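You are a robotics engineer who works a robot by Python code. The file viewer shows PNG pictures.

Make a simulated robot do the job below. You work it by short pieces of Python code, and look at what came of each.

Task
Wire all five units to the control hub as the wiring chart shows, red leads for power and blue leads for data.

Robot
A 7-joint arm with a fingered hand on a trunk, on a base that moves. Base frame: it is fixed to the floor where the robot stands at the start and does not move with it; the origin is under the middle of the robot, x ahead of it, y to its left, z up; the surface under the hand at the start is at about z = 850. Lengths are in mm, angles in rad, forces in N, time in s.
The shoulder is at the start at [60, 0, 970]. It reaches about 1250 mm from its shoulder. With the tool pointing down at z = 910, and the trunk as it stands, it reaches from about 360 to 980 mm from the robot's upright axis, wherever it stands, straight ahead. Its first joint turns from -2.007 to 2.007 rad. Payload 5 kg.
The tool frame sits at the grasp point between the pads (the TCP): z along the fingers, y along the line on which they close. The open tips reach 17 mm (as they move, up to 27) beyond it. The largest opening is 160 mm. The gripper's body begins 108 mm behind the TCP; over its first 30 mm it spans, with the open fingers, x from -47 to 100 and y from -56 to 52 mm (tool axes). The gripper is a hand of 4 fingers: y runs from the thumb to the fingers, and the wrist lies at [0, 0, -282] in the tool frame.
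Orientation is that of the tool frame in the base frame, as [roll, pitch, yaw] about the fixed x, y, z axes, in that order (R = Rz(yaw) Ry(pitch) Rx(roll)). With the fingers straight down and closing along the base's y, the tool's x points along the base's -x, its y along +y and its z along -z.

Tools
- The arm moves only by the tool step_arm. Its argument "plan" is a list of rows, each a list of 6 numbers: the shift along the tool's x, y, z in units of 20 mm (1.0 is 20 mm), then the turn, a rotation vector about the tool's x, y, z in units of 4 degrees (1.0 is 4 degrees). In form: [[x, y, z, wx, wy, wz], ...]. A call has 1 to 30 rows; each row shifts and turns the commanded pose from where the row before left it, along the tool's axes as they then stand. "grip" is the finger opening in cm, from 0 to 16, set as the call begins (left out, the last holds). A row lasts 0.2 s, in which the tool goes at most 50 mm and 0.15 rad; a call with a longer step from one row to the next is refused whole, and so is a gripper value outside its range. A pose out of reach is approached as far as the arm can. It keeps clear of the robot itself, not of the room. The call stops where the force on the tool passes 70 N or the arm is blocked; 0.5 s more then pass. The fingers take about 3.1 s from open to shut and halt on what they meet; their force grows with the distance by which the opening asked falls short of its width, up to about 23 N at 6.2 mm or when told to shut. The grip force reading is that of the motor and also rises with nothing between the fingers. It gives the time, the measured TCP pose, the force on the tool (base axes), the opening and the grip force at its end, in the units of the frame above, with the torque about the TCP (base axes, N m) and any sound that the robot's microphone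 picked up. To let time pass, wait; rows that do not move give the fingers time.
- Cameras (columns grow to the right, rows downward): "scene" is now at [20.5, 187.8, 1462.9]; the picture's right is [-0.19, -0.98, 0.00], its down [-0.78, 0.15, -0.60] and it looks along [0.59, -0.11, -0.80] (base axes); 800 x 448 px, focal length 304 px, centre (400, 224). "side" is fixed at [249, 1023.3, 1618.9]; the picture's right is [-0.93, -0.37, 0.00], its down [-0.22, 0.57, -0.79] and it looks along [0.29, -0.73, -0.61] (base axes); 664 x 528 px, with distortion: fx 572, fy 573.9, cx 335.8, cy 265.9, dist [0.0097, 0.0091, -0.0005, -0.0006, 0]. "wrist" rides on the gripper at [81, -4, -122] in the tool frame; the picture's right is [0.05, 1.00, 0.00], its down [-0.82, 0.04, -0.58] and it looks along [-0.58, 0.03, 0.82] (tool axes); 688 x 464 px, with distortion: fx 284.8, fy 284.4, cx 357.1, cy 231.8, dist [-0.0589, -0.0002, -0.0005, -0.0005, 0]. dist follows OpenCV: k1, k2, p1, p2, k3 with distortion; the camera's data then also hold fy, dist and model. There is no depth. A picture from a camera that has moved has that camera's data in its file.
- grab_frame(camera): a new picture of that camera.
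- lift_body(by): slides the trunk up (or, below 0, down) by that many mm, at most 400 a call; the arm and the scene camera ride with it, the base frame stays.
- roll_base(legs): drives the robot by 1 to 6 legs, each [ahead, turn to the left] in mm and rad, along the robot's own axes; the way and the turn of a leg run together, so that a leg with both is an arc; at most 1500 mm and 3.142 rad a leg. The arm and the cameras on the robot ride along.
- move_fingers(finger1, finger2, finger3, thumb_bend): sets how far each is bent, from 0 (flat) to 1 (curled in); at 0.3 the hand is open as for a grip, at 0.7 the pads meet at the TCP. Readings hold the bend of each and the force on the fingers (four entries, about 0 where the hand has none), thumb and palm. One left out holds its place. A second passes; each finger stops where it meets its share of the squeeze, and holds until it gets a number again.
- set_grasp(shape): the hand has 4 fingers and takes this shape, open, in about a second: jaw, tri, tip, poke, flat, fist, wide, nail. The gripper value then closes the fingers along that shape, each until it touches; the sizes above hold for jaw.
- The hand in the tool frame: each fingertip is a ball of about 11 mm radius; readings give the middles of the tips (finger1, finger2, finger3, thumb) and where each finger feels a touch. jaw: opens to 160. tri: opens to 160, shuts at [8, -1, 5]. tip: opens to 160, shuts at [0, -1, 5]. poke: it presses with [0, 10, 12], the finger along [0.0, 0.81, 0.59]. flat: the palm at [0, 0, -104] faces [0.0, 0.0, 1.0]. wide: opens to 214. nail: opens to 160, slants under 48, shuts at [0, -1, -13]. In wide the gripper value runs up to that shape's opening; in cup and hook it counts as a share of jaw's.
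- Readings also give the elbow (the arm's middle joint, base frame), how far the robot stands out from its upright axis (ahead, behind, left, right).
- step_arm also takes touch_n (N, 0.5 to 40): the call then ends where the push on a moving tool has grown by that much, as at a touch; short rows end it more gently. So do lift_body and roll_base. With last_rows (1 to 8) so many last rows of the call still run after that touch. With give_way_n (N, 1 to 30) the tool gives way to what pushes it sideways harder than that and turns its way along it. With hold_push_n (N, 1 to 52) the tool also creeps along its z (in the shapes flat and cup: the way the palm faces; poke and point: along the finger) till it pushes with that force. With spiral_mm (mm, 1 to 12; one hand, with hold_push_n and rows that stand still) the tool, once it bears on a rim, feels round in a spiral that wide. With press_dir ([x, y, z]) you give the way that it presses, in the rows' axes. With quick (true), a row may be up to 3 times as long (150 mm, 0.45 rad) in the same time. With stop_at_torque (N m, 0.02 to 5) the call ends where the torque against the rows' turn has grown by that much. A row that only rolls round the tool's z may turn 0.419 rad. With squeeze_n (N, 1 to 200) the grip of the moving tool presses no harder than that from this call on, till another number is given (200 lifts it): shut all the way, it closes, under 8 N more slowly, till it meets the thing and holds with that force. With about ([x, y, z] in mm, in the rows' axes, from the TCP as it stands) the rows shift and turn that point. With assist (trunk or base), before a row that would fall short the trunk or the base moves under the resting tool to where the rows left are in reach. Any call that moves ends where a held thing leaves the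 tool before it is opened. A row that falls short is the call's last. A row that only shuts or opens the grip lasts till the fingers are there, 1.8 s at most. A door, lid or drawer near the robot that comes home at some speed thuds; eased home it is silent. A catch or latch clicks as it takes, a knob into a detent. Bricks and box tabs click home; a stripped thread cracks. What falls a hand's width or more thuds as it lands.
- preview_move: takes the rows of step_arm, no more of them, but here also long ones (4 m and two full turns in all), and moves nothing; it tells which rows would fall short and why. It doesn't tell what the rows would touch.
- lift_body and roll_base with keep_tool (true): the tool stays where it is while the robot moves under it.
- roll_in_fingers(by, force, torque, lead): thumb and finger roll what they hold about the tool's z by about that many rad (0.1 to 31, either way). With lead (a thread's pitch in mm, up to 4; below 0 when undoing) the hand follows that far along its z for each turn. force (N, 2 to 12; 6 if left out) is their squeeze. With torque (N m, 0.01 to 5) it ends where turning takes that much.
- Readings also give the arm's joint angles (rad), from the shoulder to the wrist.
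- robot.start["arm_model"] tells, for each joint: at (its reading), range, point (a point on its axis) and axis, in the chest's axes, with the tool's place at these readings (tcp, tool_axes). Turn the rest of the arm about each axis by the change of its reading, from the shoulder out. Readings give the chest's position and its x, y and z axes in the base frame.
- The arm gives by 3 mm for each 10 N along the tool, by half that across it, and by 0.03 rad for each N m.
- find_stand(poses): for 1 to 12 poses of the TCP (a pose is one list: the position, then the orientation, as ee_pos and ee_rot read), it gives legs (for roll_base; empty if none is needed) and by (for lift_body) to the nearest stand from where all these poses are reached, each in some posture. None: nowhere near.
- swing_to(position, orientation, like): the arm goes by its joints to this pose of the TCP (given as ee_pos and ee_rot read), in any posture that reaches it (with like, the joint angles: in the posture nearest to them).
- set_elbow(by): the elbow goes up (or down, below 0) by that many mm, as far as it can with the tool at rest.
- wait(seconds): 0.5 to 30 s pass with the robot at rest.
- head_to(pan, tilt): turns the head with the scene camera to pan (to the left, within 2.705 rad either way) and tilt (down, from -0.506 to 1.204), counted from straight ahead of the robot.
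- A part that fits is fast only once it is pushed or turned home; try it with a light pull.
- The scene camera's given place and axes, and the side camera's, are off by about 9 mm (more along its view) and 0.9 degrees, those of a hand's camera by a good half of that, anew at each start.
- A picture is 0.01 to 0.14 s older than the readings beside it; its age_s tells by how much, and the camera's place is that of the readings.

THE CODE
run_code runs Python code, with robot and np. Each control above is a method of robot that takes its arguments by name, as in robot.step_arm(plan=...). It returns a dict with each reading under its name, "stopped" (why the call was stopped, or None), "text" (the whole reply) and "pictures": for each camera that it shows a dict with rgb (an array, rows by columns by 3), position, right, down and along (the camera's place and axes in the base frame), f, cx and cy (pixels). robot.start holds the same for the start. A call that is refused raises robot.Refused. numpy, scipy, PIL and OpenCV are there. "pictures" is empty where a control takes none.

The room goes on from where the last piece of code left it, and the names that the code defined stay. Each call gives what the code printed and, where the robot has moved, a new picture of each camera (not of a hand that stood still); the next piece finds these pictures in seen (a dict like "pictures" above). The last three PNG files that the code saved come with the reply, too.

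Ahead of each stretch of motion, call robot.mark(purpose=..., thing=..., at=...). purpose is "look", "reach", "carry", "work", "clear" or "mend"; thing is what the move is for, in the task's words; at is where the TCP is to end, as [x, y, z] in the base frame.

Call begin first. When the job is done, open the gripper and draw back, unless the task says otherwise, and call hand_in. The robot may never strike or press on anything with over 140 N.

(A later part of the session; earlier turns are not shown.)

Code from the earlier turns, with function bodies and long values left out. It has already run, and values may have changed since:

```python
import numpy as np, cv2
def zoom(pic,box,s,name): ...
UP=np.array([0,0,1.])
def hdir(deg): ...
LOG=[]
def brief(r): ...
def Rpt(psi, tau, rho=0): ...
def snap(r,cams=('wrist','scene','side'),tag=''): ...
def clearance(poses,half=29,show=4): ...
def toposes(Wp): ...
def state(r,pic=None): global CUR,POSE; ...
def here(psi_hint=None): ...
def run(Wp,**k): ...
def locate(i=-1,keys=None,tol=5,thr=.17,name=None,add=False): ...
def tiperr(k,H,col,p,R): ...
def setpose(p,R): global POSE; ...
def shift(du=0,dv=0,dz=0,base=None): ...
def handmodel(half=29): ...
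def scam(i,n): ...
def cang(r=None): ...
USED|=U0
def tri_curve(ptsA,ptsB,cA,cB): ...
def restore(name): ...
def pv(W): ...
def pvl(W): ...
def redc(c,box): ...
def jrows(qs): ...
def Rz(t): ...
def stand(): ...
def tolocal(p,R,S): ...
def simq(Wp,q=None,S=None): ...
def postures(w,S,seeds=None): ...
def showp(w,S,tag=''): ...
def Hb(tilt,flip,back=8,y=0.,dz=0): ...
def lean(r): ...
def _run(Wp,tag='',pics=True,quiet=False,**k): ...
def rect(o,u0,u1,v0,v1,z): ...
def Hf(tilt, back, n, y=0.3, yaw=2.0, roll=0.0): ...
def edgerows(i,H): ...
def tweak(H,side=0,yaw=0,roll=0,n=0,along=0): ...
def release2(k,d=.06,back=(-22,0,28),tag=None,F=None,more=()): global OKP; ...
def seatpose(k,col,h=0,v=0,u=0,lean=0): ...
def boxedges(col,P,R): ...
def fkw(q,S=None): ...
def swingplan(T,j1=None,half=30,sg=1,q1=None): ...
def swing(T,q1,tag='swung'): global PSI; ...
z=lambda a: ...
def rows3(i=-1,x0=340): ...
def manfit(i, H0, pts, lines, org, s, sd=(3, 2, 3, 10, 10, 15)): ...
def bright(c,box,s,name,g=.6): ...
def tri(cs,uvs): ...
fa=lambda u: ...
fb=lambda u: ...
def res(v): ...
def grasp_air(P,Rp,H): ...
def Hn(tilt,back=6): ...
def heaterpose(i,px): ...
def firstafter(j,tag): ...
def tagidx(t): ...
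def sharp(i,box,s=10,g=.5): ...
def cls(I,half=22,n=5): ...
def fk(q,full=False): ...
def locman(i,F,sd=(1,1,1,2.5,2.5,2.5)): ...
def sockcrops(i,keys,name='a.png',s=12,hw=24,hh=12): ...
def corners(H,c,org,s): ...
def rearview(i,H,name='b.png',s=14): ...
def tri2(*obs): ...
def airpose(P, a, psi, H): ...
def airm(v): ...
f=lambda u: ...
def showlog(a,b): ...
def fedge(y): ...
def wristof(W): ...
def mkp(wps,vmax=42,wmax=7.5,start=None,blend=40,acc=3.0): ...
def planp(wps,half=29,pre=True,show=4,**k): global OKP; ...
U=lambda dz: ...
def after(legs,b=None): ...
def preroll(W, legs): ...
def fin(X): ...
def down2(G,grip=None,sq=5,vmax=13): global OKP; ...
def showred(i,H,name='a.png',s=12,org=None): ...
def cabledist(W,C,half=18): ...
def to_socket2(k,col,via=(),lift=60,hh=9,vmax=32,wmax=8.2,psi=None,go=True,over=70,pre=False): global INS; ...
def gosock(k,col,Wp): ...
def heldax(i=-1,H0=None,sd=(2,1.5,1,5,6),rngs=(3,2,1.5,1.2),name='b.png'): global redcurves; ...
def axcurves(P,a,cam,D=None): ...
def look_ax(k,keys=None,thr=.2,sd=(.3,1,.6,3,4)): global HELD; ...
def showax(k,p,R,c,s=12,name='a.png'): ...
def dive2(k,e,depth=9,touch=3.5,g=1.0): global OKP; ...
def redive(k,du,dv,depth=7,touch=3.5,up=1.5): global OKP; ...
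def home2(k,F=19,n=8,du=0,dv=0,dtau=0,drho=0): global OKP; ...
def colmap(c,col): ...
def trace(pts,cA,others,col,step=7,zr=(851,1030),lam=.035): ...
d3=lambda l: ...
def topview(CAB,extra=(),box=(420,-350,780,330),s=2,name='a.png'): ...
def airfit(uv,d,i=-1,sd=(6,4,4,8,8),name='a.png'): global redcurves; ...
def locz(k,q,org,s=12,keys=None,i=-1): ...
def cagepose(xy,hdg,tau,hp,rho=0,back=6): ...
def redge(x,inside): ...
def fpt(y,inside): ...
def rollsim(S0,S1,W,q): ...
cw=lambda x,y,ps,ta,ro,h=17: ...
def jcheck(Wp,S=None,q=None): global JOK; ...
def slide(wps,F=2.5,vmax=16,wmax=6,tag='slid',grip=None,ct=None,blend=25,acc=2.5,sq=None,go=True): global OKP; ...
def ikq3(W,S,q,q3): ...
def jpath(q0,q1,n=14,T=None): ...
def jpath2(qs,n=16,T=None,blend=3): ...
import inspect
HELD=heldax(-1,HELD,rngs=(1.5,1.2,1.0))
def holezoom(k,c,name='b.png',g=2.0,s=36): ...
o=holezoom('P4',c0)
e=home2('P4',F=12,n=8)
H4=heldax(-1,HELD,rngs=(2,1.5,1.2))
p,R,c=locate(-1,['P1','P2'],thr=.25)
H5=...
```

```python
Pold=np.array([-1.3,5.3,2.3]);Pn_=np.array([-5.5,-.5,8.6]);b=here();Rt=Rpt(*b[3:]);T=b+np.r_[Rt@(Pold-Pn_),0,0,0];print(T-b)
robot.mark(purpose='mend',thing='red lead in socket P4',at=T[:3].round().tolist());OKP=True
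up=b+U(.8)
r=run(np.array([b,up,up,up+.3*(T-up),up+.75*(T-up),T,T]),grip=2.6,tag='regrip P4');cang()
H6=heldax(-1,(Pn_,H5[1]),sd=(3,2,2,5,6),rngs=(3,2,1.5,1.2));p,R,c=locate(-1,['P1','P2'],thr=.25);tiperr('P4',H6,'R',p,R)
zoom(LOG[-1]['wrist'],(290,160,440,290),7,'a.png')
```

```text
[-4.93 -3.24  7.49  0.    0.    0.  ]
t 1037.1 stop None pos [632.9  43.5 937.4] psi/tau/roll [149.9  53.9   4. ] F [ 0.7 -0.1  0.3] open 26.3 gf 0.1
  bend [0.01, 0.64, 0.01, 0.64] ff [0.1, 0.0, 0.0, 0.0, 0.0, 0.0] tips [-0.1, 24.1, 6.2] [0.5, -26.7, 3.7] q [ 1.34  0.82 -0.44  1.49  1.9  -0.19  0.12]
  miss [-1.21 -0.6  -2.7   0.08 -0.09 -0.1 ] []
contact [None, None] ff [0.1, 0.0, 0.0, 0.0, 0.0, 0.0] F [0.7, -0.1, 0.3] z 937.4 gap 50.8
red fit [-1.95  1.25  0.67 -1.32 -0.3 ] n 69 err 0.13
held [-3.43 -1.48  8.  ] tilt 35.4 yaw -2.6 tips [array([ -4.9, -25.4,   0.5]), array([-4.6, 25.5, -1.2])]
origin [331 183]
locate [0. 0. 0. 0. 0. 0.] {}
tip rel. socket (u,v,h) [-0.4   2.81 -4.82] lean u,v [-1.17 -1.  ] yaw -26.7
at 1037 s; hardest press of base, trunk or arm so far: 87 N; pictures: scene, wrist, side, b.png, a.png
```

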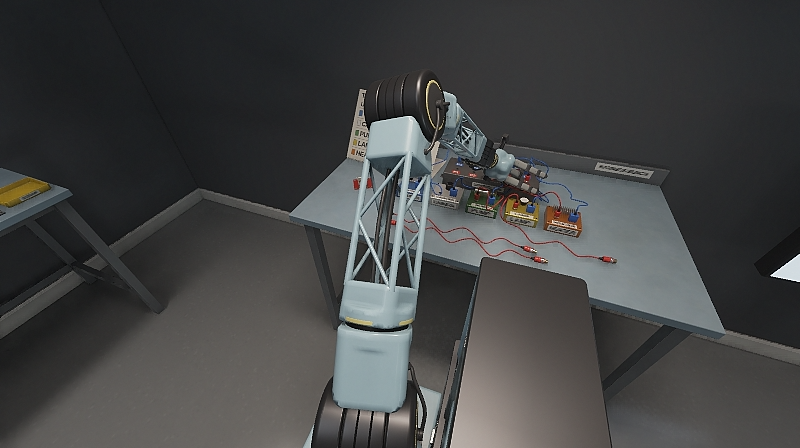

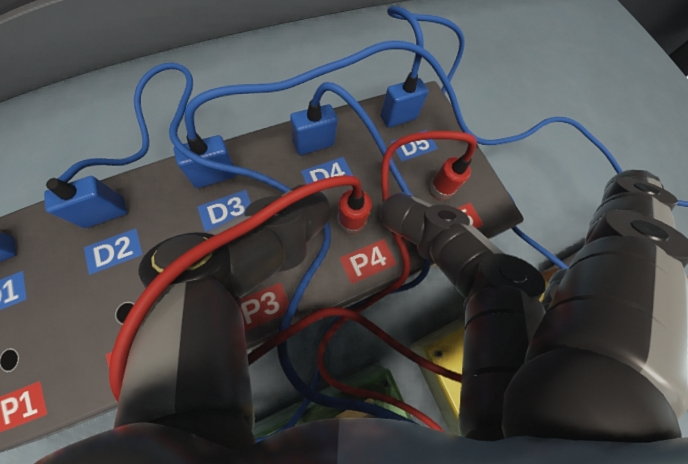

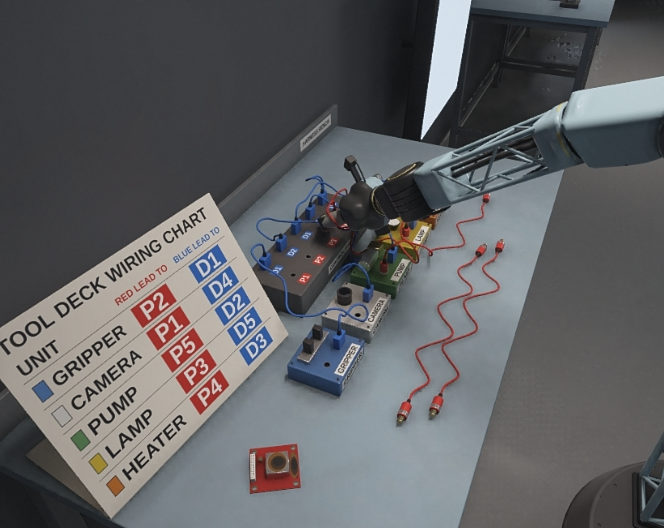

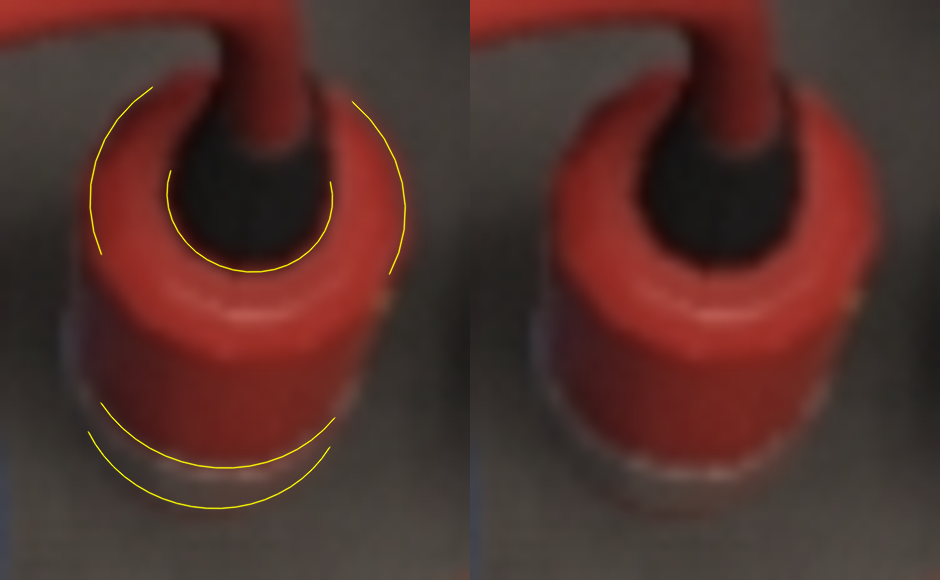

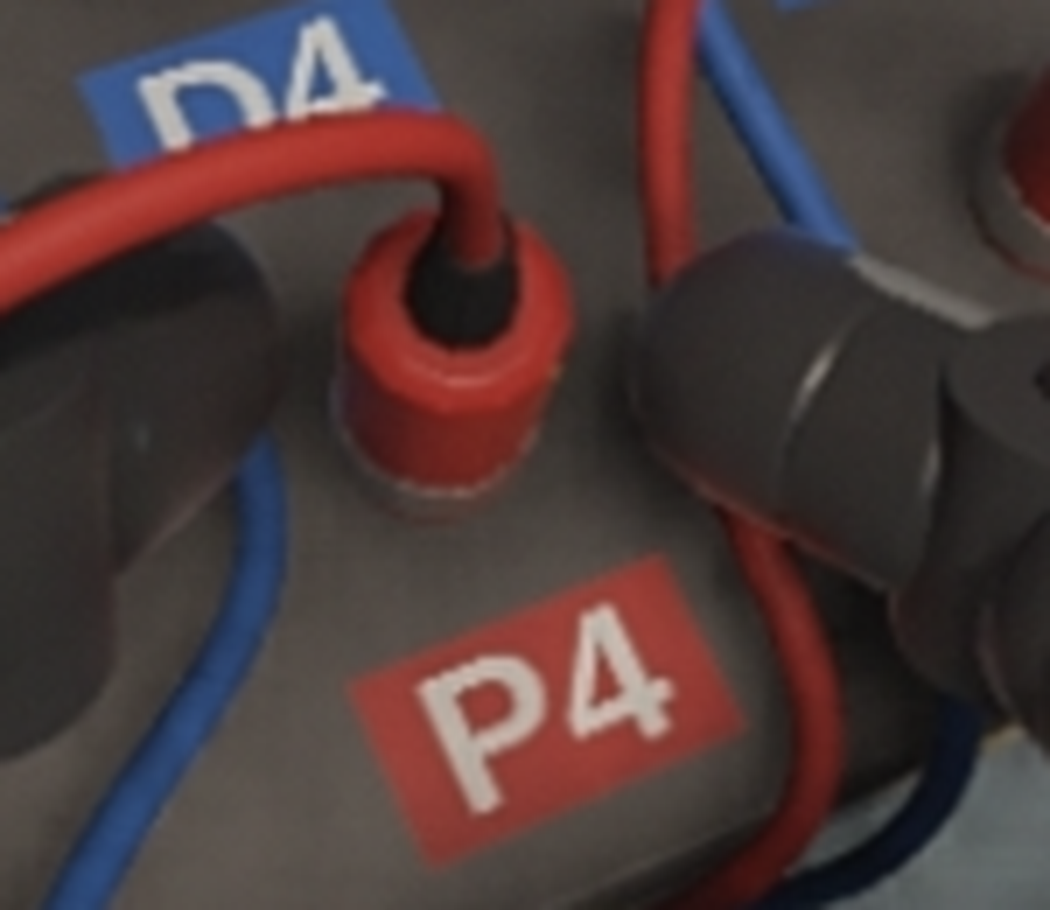

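```python
b=here();OKP=True
r=run(np.array([b+U(z_) for z_ in(0,1.5,2,2,2,2,2,2)]),pics=False,grip=0,squeeze_n=200,quiet=True);brief(r);cang()
snap(r,cams=('wrist',),tag='firm');HELD=heldax(-1,tweak(H6,along=2),sd=(3,2,2,5,6),rngs=(3,2,1.5,1.2));p,R,c=locate(-1,['P1','P2'],thr=.25);tiperr('P4',HELD,'R',p,R)
```

```text
t 1039.4 stop None pos [631.9  44.  939.3] psi/tau/roll [149.9  54.    4. ] F [0.58 0.12 0.02] open 10.7 gf 22.9
  bend [0.25, 0.68, 0.27, 0.67] ff [0.0, 21.4, 0.1, 0.0, 22.4, 0.1] tips [0.4, 16.3, 6.4] [0.0, -18.4, 4.0] q [ 1.35  0.82 -0.43  1.49  1.91 -0.19  0.11]
contact [([-0.7, -8.9, -1.3], 9.4), ([0.4, 10.3, 1.1], 6.5)] ff [0.0, 21.4, 0.1, 0.0, 22.4, 0.1] F [1.1, -0.1, 0.5] z 939.3 gap 34.7
red fit [ 1.67 -0.57  0.08  1.46 -0.49] n 72 err 0.12
held [-6.35 -1.22 10.24] tilt 35.9 yaw -4.0 tips [array([ -8.9, -16.9,   0.8]), array([-7.6, 17.8, -1.3])]
origin [331 186]
locate [0. 0. 0. 0. 0. 0.] {}
tip rel. socket (u,v,h) [ 0.42  2.53 -7.84] lean u,v [-0.05  0.06] yaw -26.7
at 1039 s; hardest press of base, trunk or arm so far: 87 N; pictures: scene, wrist, side, b.png
```

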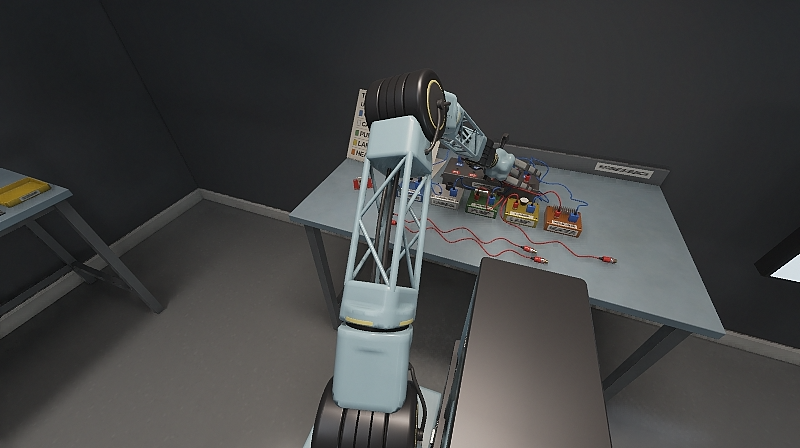

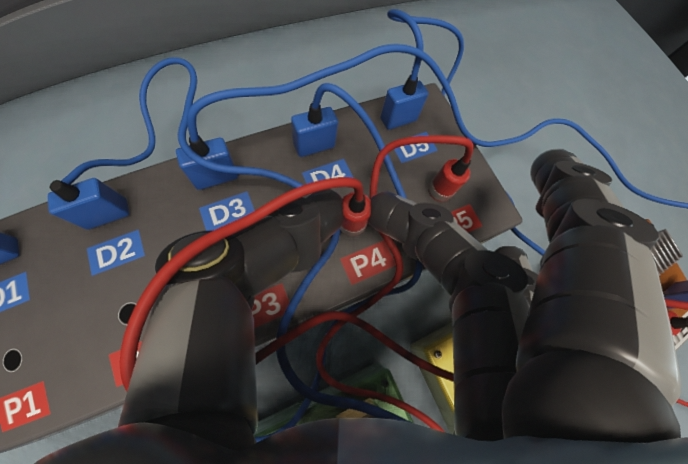

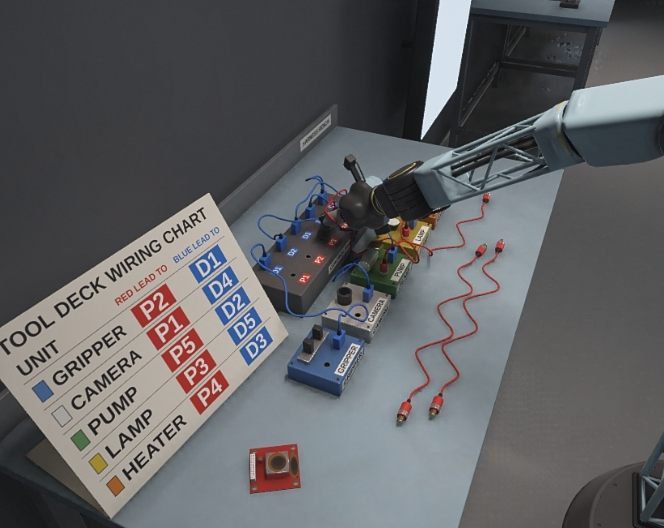

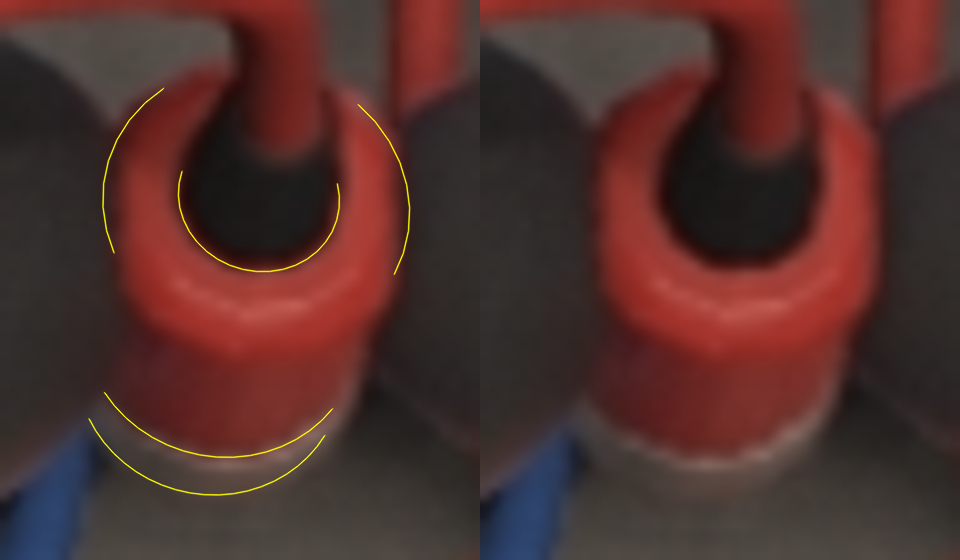

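```python
r=state(robot.move_fingers(finger1=0,finger3=0));cang()
robot.mark(purpose='work',thing='red lead into socket P4',at=(here()[:3]-[0,0,6]).round().tolist())
e=home2('P4',F=19,n=8);H4=heldax(-1,HELD,rngs=(2,1.5,1.2));p,R,c=locate(-1,['P1','P2'],thr=.25);tiperr('P4',H4,'R',p,R);print(CUR['finger forces'],CUR['touch'])
```

```text
contact [([0.0, -7.1, -0.7], 5.6), ([0.4, 10.4, 0.5], 3.5)] ff [0.0, 21.2, 0.1, 0.0, 22.6, 0.1] F [1.4, 0.5, -0.5] z 939.3 gap 33.6
None [3.6, -0.2, 18.2] sank 5.4 []
contact [([-0.2, -8.7, -0.7], 4.8), ([0.6, 8.2, 0.4], 5.0)] ff [0.1, 22.4, 0.0, 0.1, 24.0, 0.0] F [3.6, -0.2, 18.2] z 933.9 gap 33.2
locate [ 1.06  0.1   0.81  0.1   1.38 -0.3 ] {'P2': (np.float64(0.17), [0.1, 0.0])}
tip rel. socket (u,v,h) [ -0.39   1.14 -12.76] lean u,v [ 0.47 -0.02] yaw -26.7
red fit [-1.45 -0.1  -0.1  -0.45 -0.37] n 66 err 0.12
held [-5.22 -0.95  9.36] tilt 36.3 yaw -3.6 tips [array([ -7.8, -17.2,   0.2]), array([-6.7, 16. , -0.6])]
origin [331 185]
locate [ 1.06  0.1   0.81  0.1   1.38 -0.3 ] {'P2': (np.float64(0.17), [0.1, 0.0])}
tip rel. socket (u,v,h) [ -0.47   0.78 -11.31] lean u,v [ 0.6  -0.59] yaw -26.7
[0.1, 22.4, 0.0, 0.1, 24.0, 0.0] [None, [0.1, 8.0, 4.9], None, [1.2, -8.3, 4.7]]
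at 1042 s; hardest press of base, trunk or arm so far: 87 N; pictures: scene, wrist, side, a.png, b.png
```

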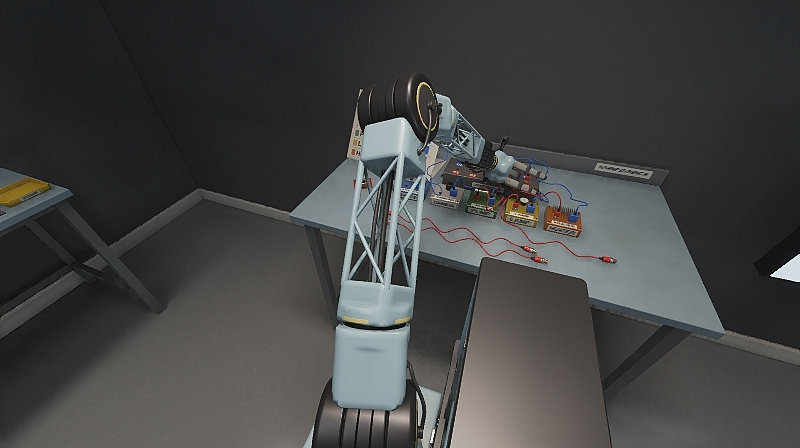

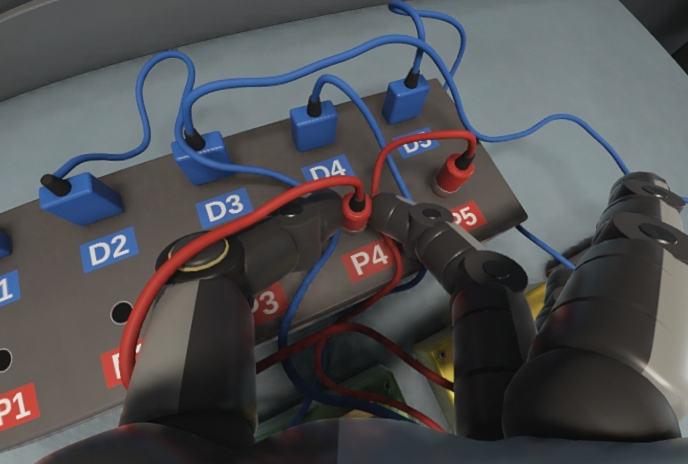

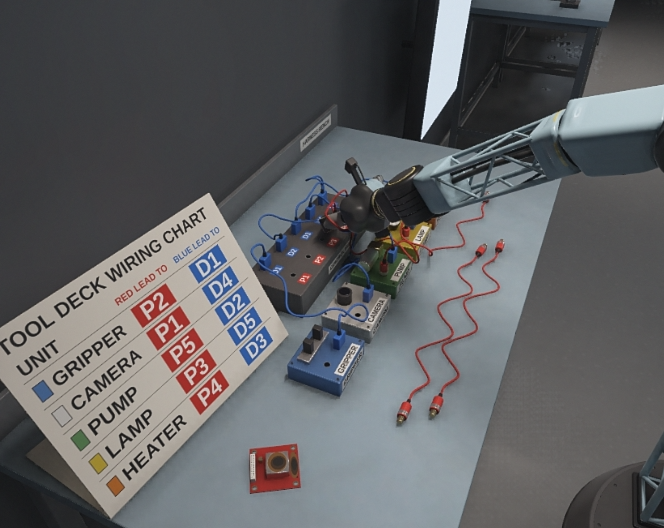

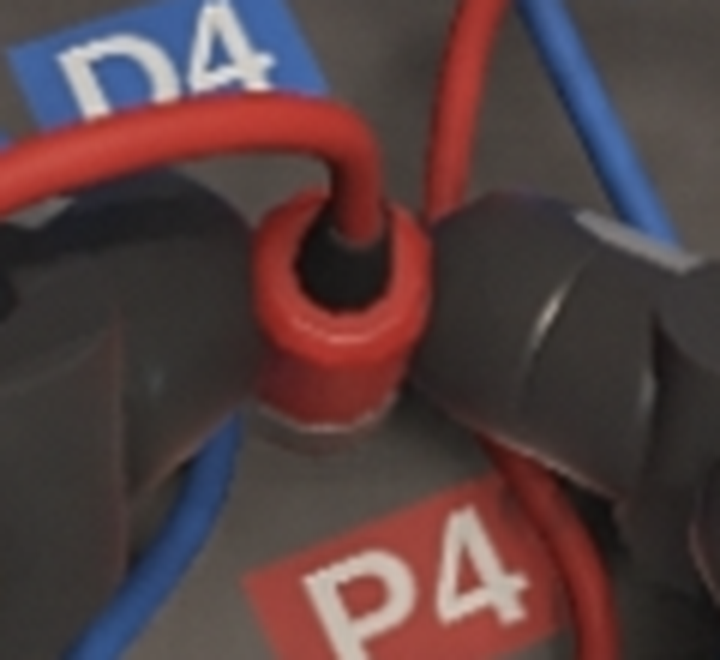

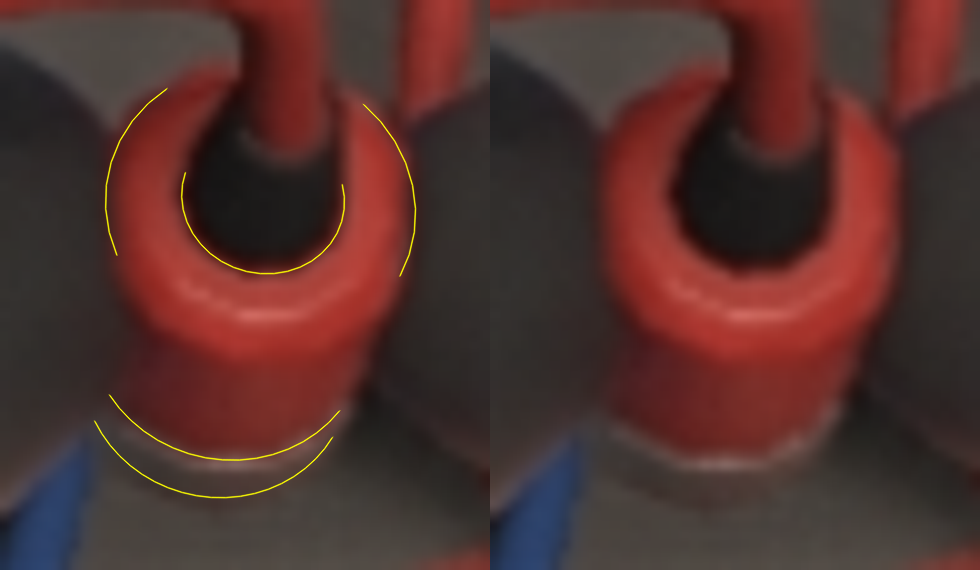

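```python
b=here();d=hdir(-30);T=b+np.r_[-62*d+52*UP,0,-6,0]
Wt=mkp([b+np.r_[-22*d+20*UP,0,0,0],T],vmax=14,acc=2,blend=8);jcheck(Wt);clearance(toposes(Wt),26,5)
F=CUR['force'][2];up=max(0,.42*(F-3));OKP=True
robot.mark(purpose='clear',thing='red lead',at=T[:3].round().tolist())
r=run(np.array([b,shift(0,0,up*.6,b),shift(0,0,up,b)]),pics=False,quiet=True);print('unloaded',r['force'])
bd=r['bend'];r=state(robot.move_fingers(finger2=bd[1]-.04,thumb_bend=bd[3]-.04));print('open',r['fingertips'][1],r['fingertips'][3],r['finger forces'],r['force'])
USED.add('P4');b=here()
Wp=planp([b+np.r_[-22*d+20*UP,0,0,0],T],26,vmax=14,acc=2,blend=8)
r=run(Wp,tag='clear P4');zoom(LOG[-1]['side'],(250,130,450,290),6,'a.png');zoom(LOG[-1]['wrist'],(100,50,550,400),3,'b.png')
```

```text
q1 1.28..1.46 q2 0.64..0.84 q3 -0.50..-0.19 q4max 1.59 q5 1.86..2.07 |q6|min 0.15 q7 -0.17..0.19 err 0.000 chest -0.06 end [ 1.46  0.64 -0.19  1.59  2.07 -0.35 -0.17] 
clear: hub/nail 3.5@0, hub/thumb 6.1@0, hub/f2 9.9@0, head/f3 18.5@0, plug P5/f2 24.5@0
unloaded [1.2, 0.2, 5.6]
open [0.2, 23.3, 6.4] [0.1, -27.4, 3.6] [0.0, 0.1, 0.0, 0.1, 0.0, 0.1] [-0.2, -0.1, 1.3]
clear: plug P4/f2 1.2@1, hub/nail 1.5@0, hub/thumb 4.2@0, plug P4/thumb 7.0@0
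8 rows; every row is in reach
t 1046.4 stop None pos [578.2  70.5 980.8] psi/tau/roll [149.4  48.4   4.1] F [ 2.5 -4.3 -3.1] open 141.1 gf 0.0
  bend [0.0, 0.64, 0.03, 0.64] ff [0.1, 0.1, 0.0, 0.0, 0.0, 0.0] tips [0.2, 23.3, 6.4] [0.4, -26.2, 4.0] q [ 1.46  0.65 -0.19  1.59  2.06 -0.35 -0.16]
  miss [ 0.55 -2.43 -3.63 -0.43 -0.13  0.15] []
at 1047 s; hardest press of base, trunk or arm so far: 87 N; pictures: scene, wrist, side, a.png, b.png
```

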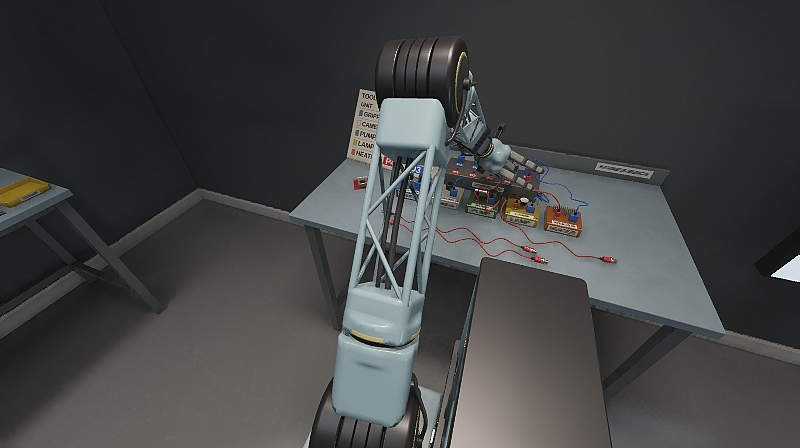

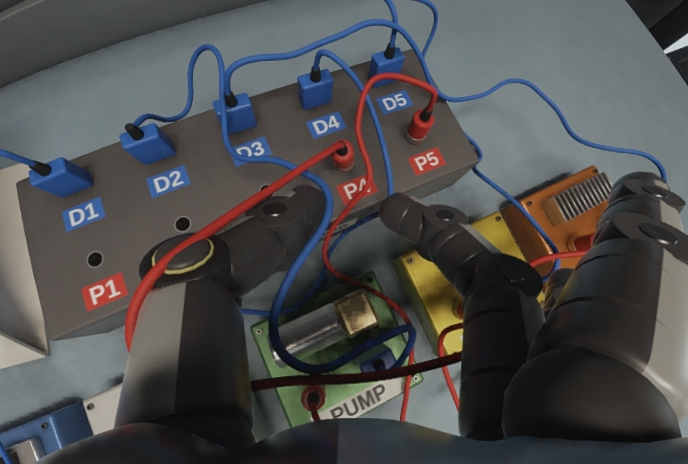

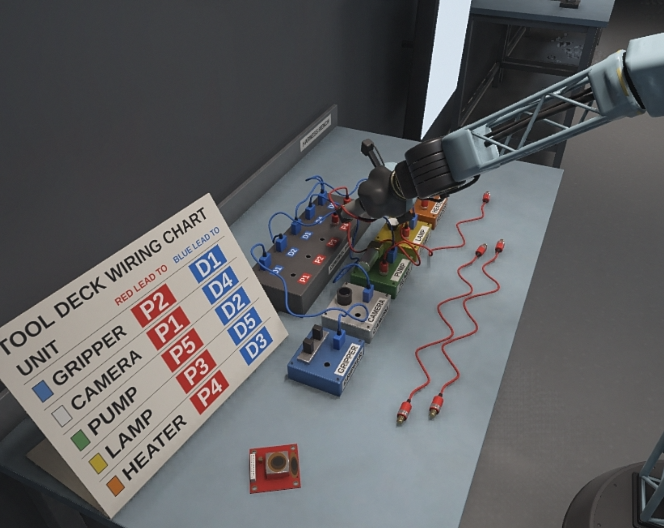

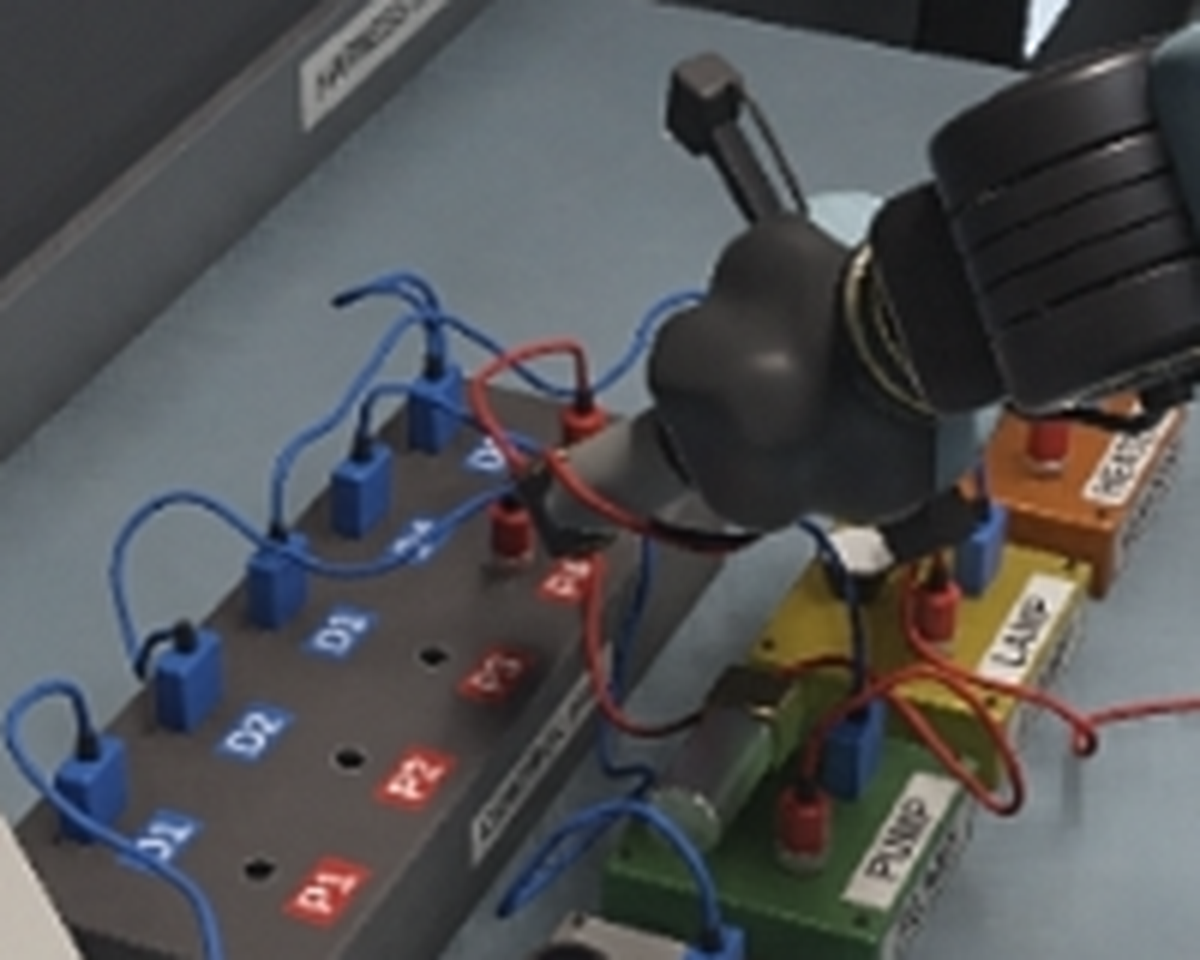

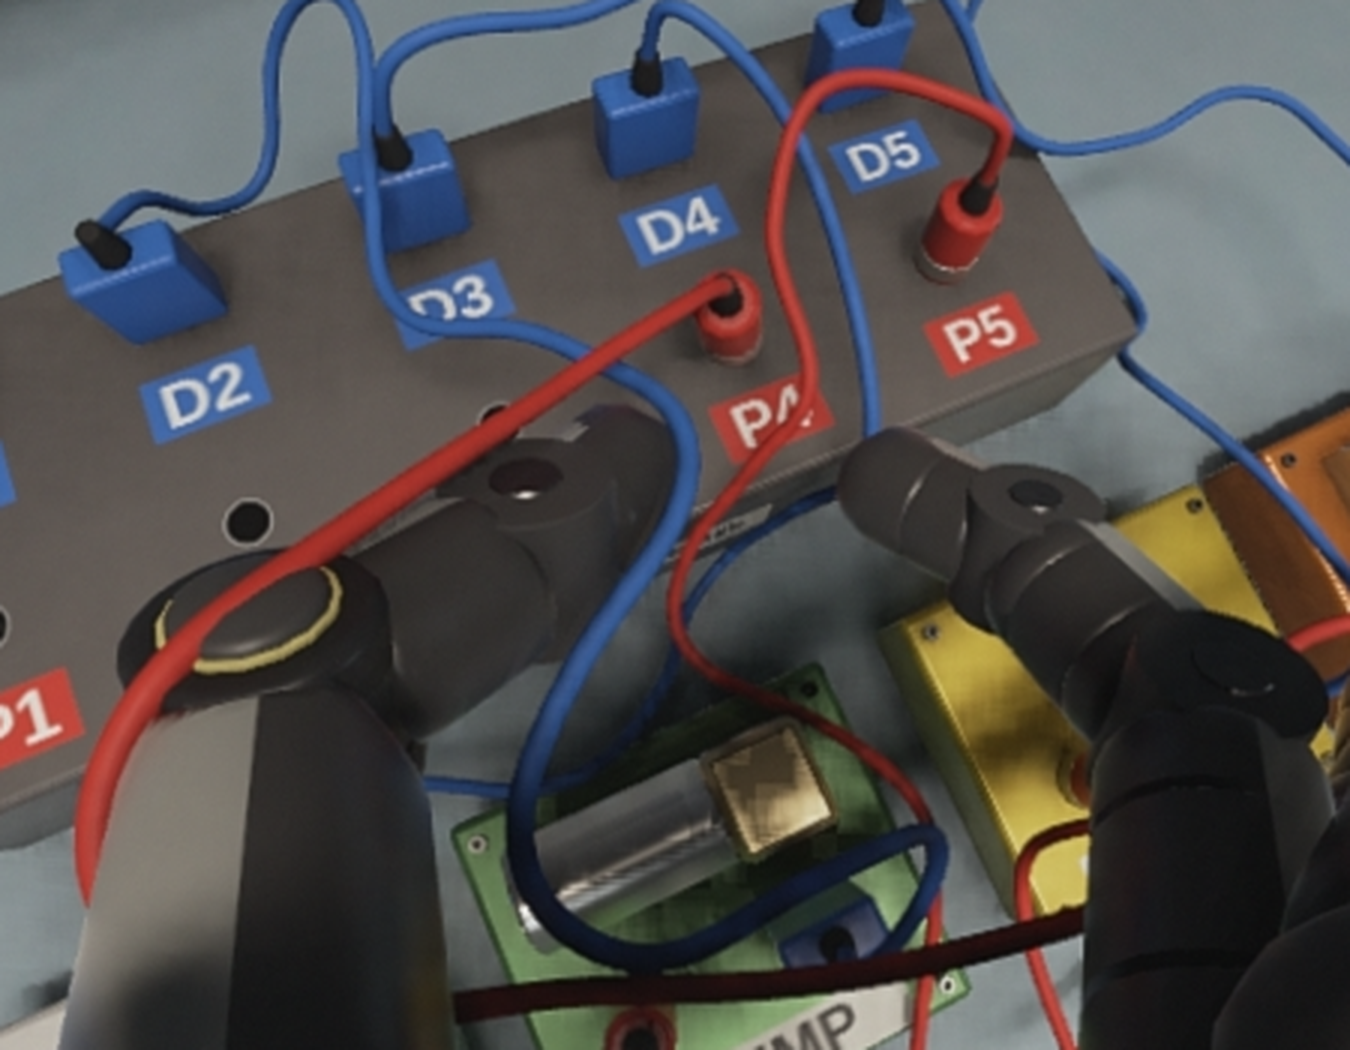

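```python
zoom(LOG[-1]['wrist'],(400,140,688,440),4,'a.png');zoom(LOG[-1]['scene'],(440,110,600,240),8,'b.png');print(CUR['touch'],CUR['torque'],CUR['fingertips'])
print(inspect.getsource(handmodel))
```

```text
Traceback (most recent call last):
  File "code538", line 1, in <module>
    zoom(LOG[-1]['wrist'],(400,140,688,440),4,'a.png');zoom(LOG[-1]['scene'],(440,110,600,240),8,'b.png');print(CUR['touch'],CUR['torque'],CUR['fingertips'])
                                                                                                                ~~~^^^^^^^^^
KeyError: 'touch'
at 1047 s; hardest press of base, trunk or arm so far: 87 N; pictures: a.png, b.png
```

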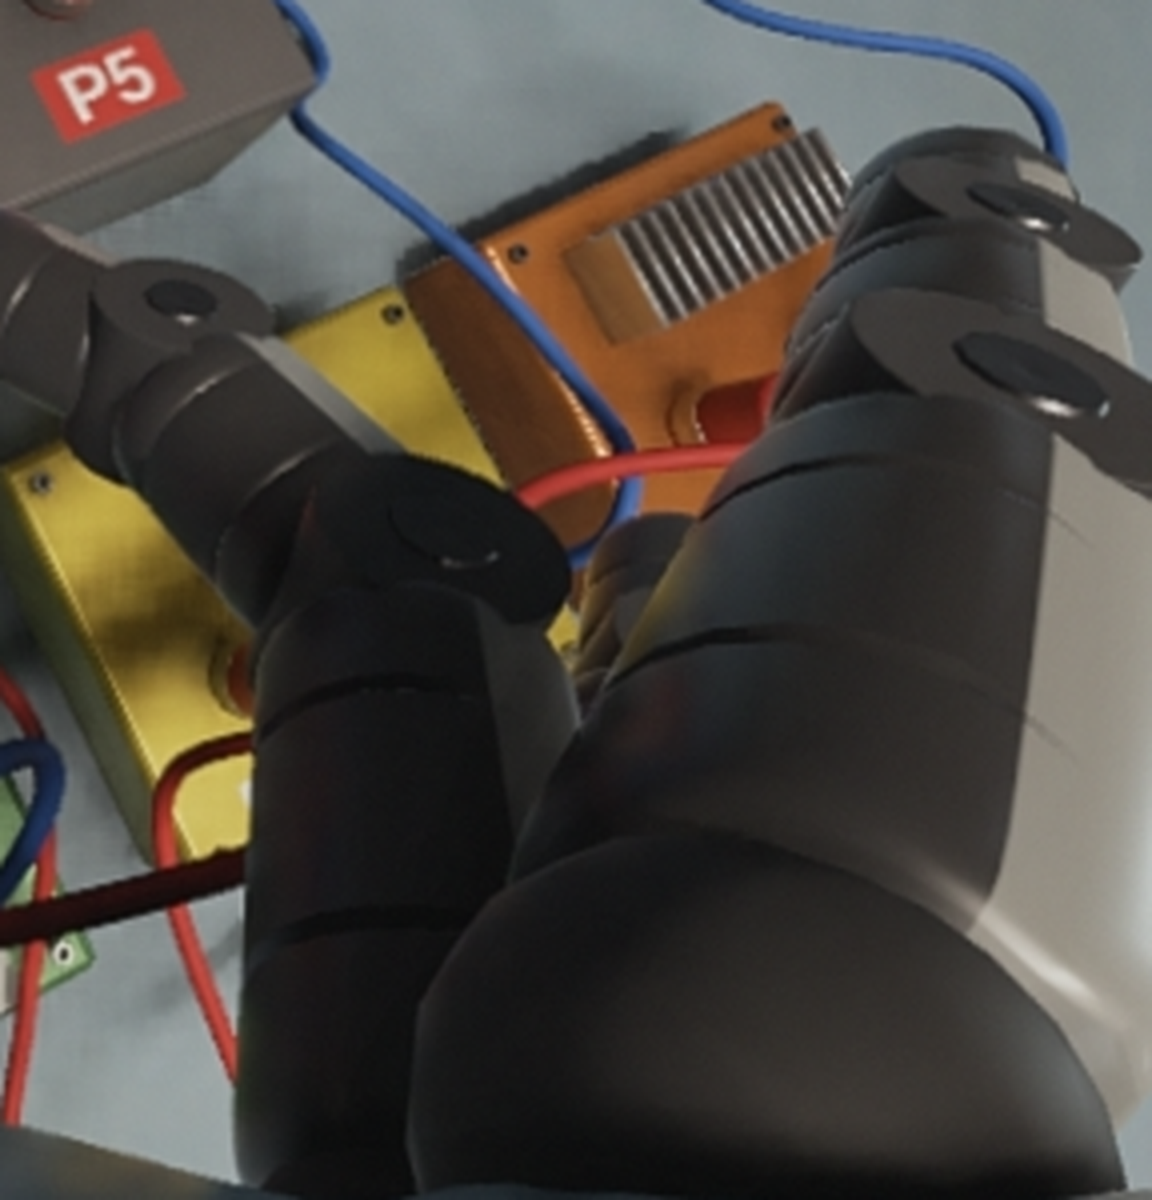

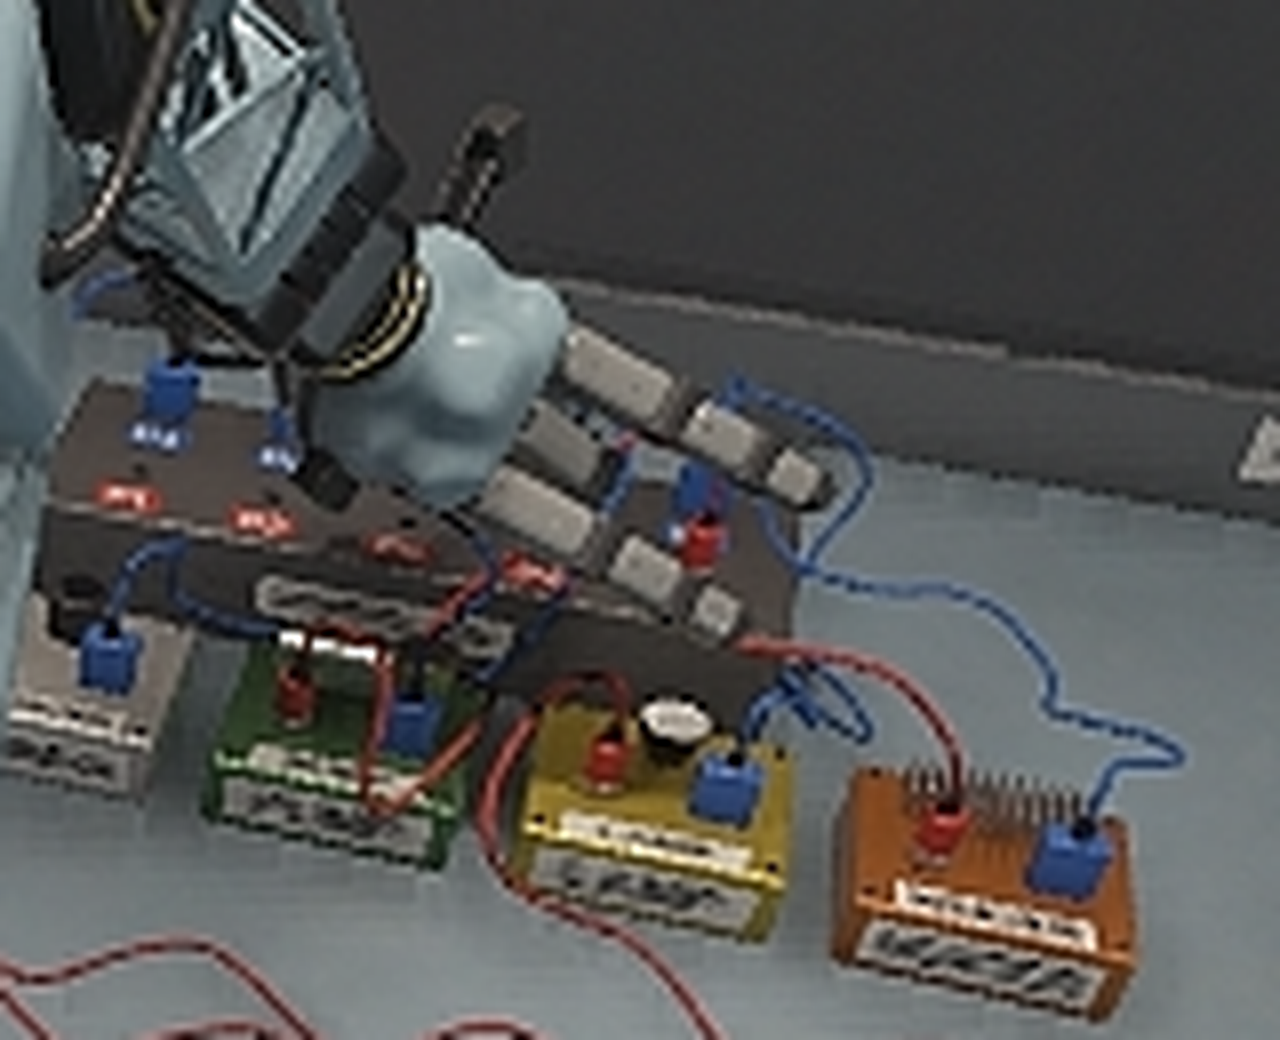

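```python
r=state(robot.wait(seconds=.5)); brief(r); print(r['text'][:1200]); snap(r,tag='rest')
zoom(LOG[-1]['side'],(310,170,450,260),9,'a.png')
```

```text
t 1047.1 stop None pos [577.8  70.  981.3] psi/tau/roll [149.4  48.5   4.1] F [ 2.27 -3.64 -3.45] open 141.2 gf 0.1
  bend [0.0, 0.64, 0.03, 0.64] ff [0.0, 0.1, 0.1, 0.0, 0.0, 0.1] tips [0.2, 23.3, 6.4] [0.9, -26.1, 4.4] q [ 1.46  0.64 -0.19  1.59  2.06 -0.35 -0.16]
time_s: 1047.1
ee_pos: [577.8, 70.0, 981.3]
ee_rot: [3.033, -0.843, -0.453]
force: [2.1, -5.1, -2.9]
mean force: [2.27, -3.64, -3.45]
ft_torque: [-0.02, 0.13, -0.16]
opening: 141.2
grasp_force: 0.1
shape: fingers
bend: [0.0, 0.64, 0.03, 0.64]
finger forces: [0.0, 0.1, 0.1, 0.0, 0.0, 0.1]
fingertips: [[29.2, 126.3, -17.4], [0.2, 23.3, 6.4], [-30.4, 123.4, -14.3], [0.9, -26.1, 4.4]]
joint angles: [1.464, 0.644, -0.19, 1.59, 2.063, -0.351, -0.159]
elbow: [11.5, 241.8, 1415.3]
trunk travel left (down, up): [-396.0, 594.0]
robot x, y, heading: [-318.6, 157.8, 1.555]
stands out: [310.0, 310.0, 350.0, 937.0]
chest position: [-320.6, 159.2, 1041.3]
chest axes: [[0.0159, 0.9999, 0.0002], [-0.9999, 0.0159, 0.0006], [0.0006, -0.0003, 1.0]]
head pan, tilt: [-1.248, 0.723]
hardest press of base, trunk or arm so far: 87 N
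stops so far: 1
at 1047 s; hardest press of base, trunk or arm so far: 87 N; pictures: scene, wrist, side, a.png
```

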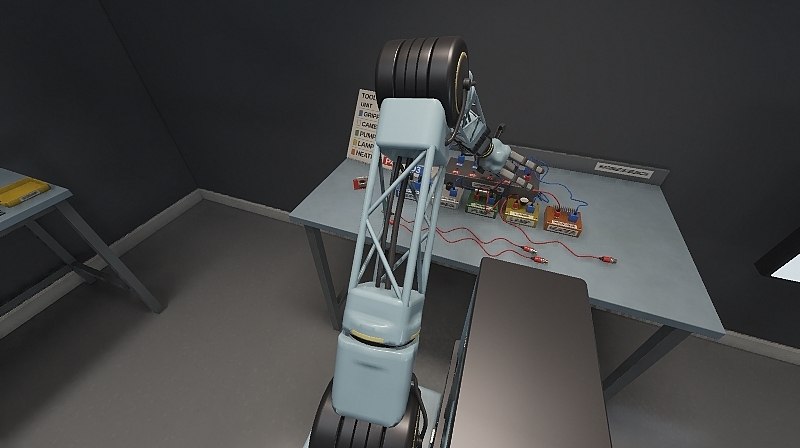

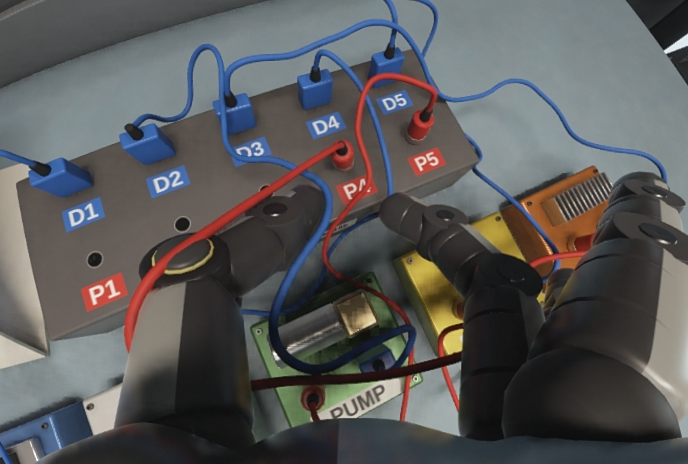

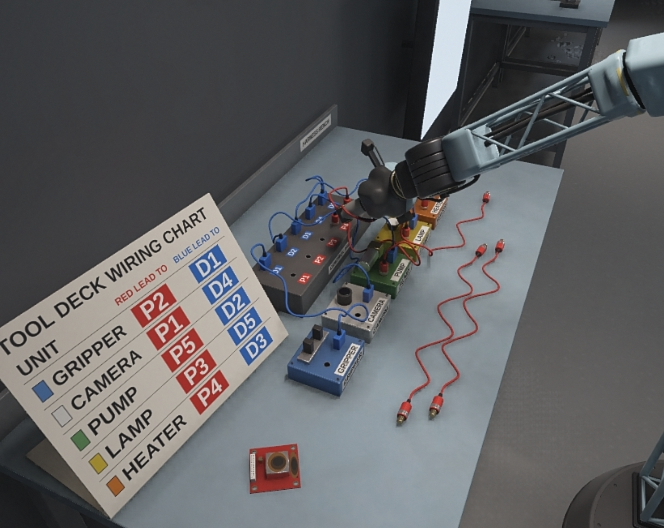

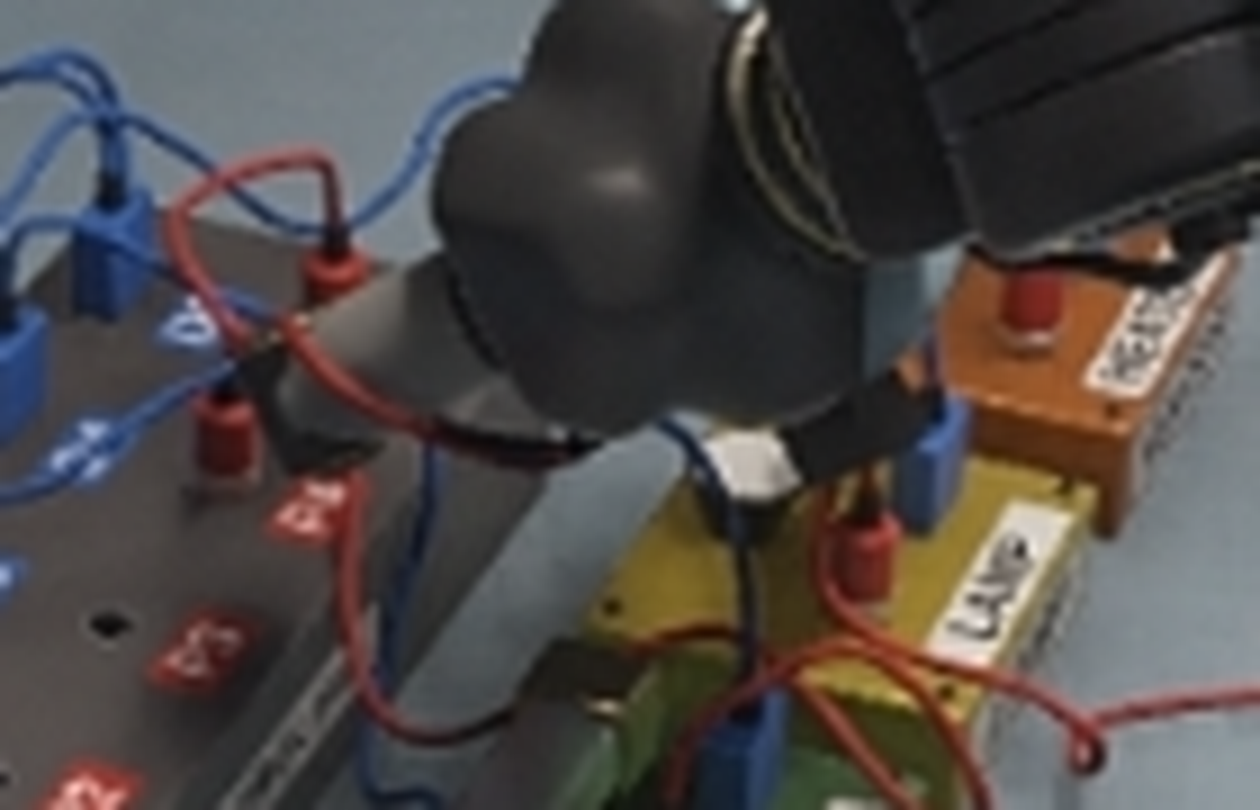

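```python
p,R,c=locate(-1,['P1','P2'],thr=.25);setpose(p,R);cs=scam(-1,'side')
print('lower strand')
A=np.array([(128,345),(255,386),(330,381),(400,372),(455,358)]);B=np.array([(290,335),(330,380),(400,420),(480,450),(560,455),(590,440)])/9+[310,170]-.5
o=tri_curve(A,B,c,cs)
print([np.round(R.T@(x-p)) for x in o if x is not None])
print('blue');A=np.array([(250,160),(300,168),(328,200),(315,240),(285,275),(272,330),(300,368),(360,355),(410,330)])
B=np.array([(0,495),(80,455),(160,400),(230,365),(400,360),(560,380),(665,425),(720,480),(745,560),(750,680)])/9+[310,170]-.5
o=tri_curve(A,B,c,cs);print([np.round(R.T@(x-p)) for x in o if x is not None])
```

```text
locate [ 2.3  -0.66  0.03  0.38  1.04  1.12] {'P1': (np.float64(0.07), [-0.1, -0.0]), 'P2': (np.float64(0.07), [0.1, -0.0])}
lower strand
[128 345] [ 564.  161. 1030.] 0.1
[255 386] [ 532.  140. 1008.] 0.1
[330 381] [ 518.  115. 1000.] 3.6
[400 372] [505.  88. 996.] 25.7
[455 358] [499.  64. 999.] 44.0
[array([ -0., -69., -78.]), array([-30., -36., -74.]), array([-37.,  -8., -68.]), array([-39.,  21., -62.]), array([-35.,  45., -57.])]
blue
[250 160] [640. 105. 965.] 0.2
[300 168] [618.  82. 975.] 0.1
[328 200] [593.  77. 979.] 0.3
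[315 240] [574.  94. 994.] 0.3
[285 275] [ 564.  112. 1006.] 0.3
[272 330] [ 548.  124. 1016.] 0.1
[300 368] [ 531.  121. 1015.] 0.3
[360 355] [521. 100. 998.] 0.1
[410 330] [498.  58. 914.] 0.1
[array([ 13., -64.,  36.]), array([ 14., -32.,  24.]), array([  4., -15.,   9.]), array([ -2., -19., -20.]), array([ -3., -28., -42.]), array([-10., -29., -63.]), array([-19., -19., -72.]), array([-32.,   4., -58.]), array([-97.,  45.,   1.])]
at 1047 s; hardest press of base, trunk or arm so far: 87 N; pictures: none, as the robot has not moved
```

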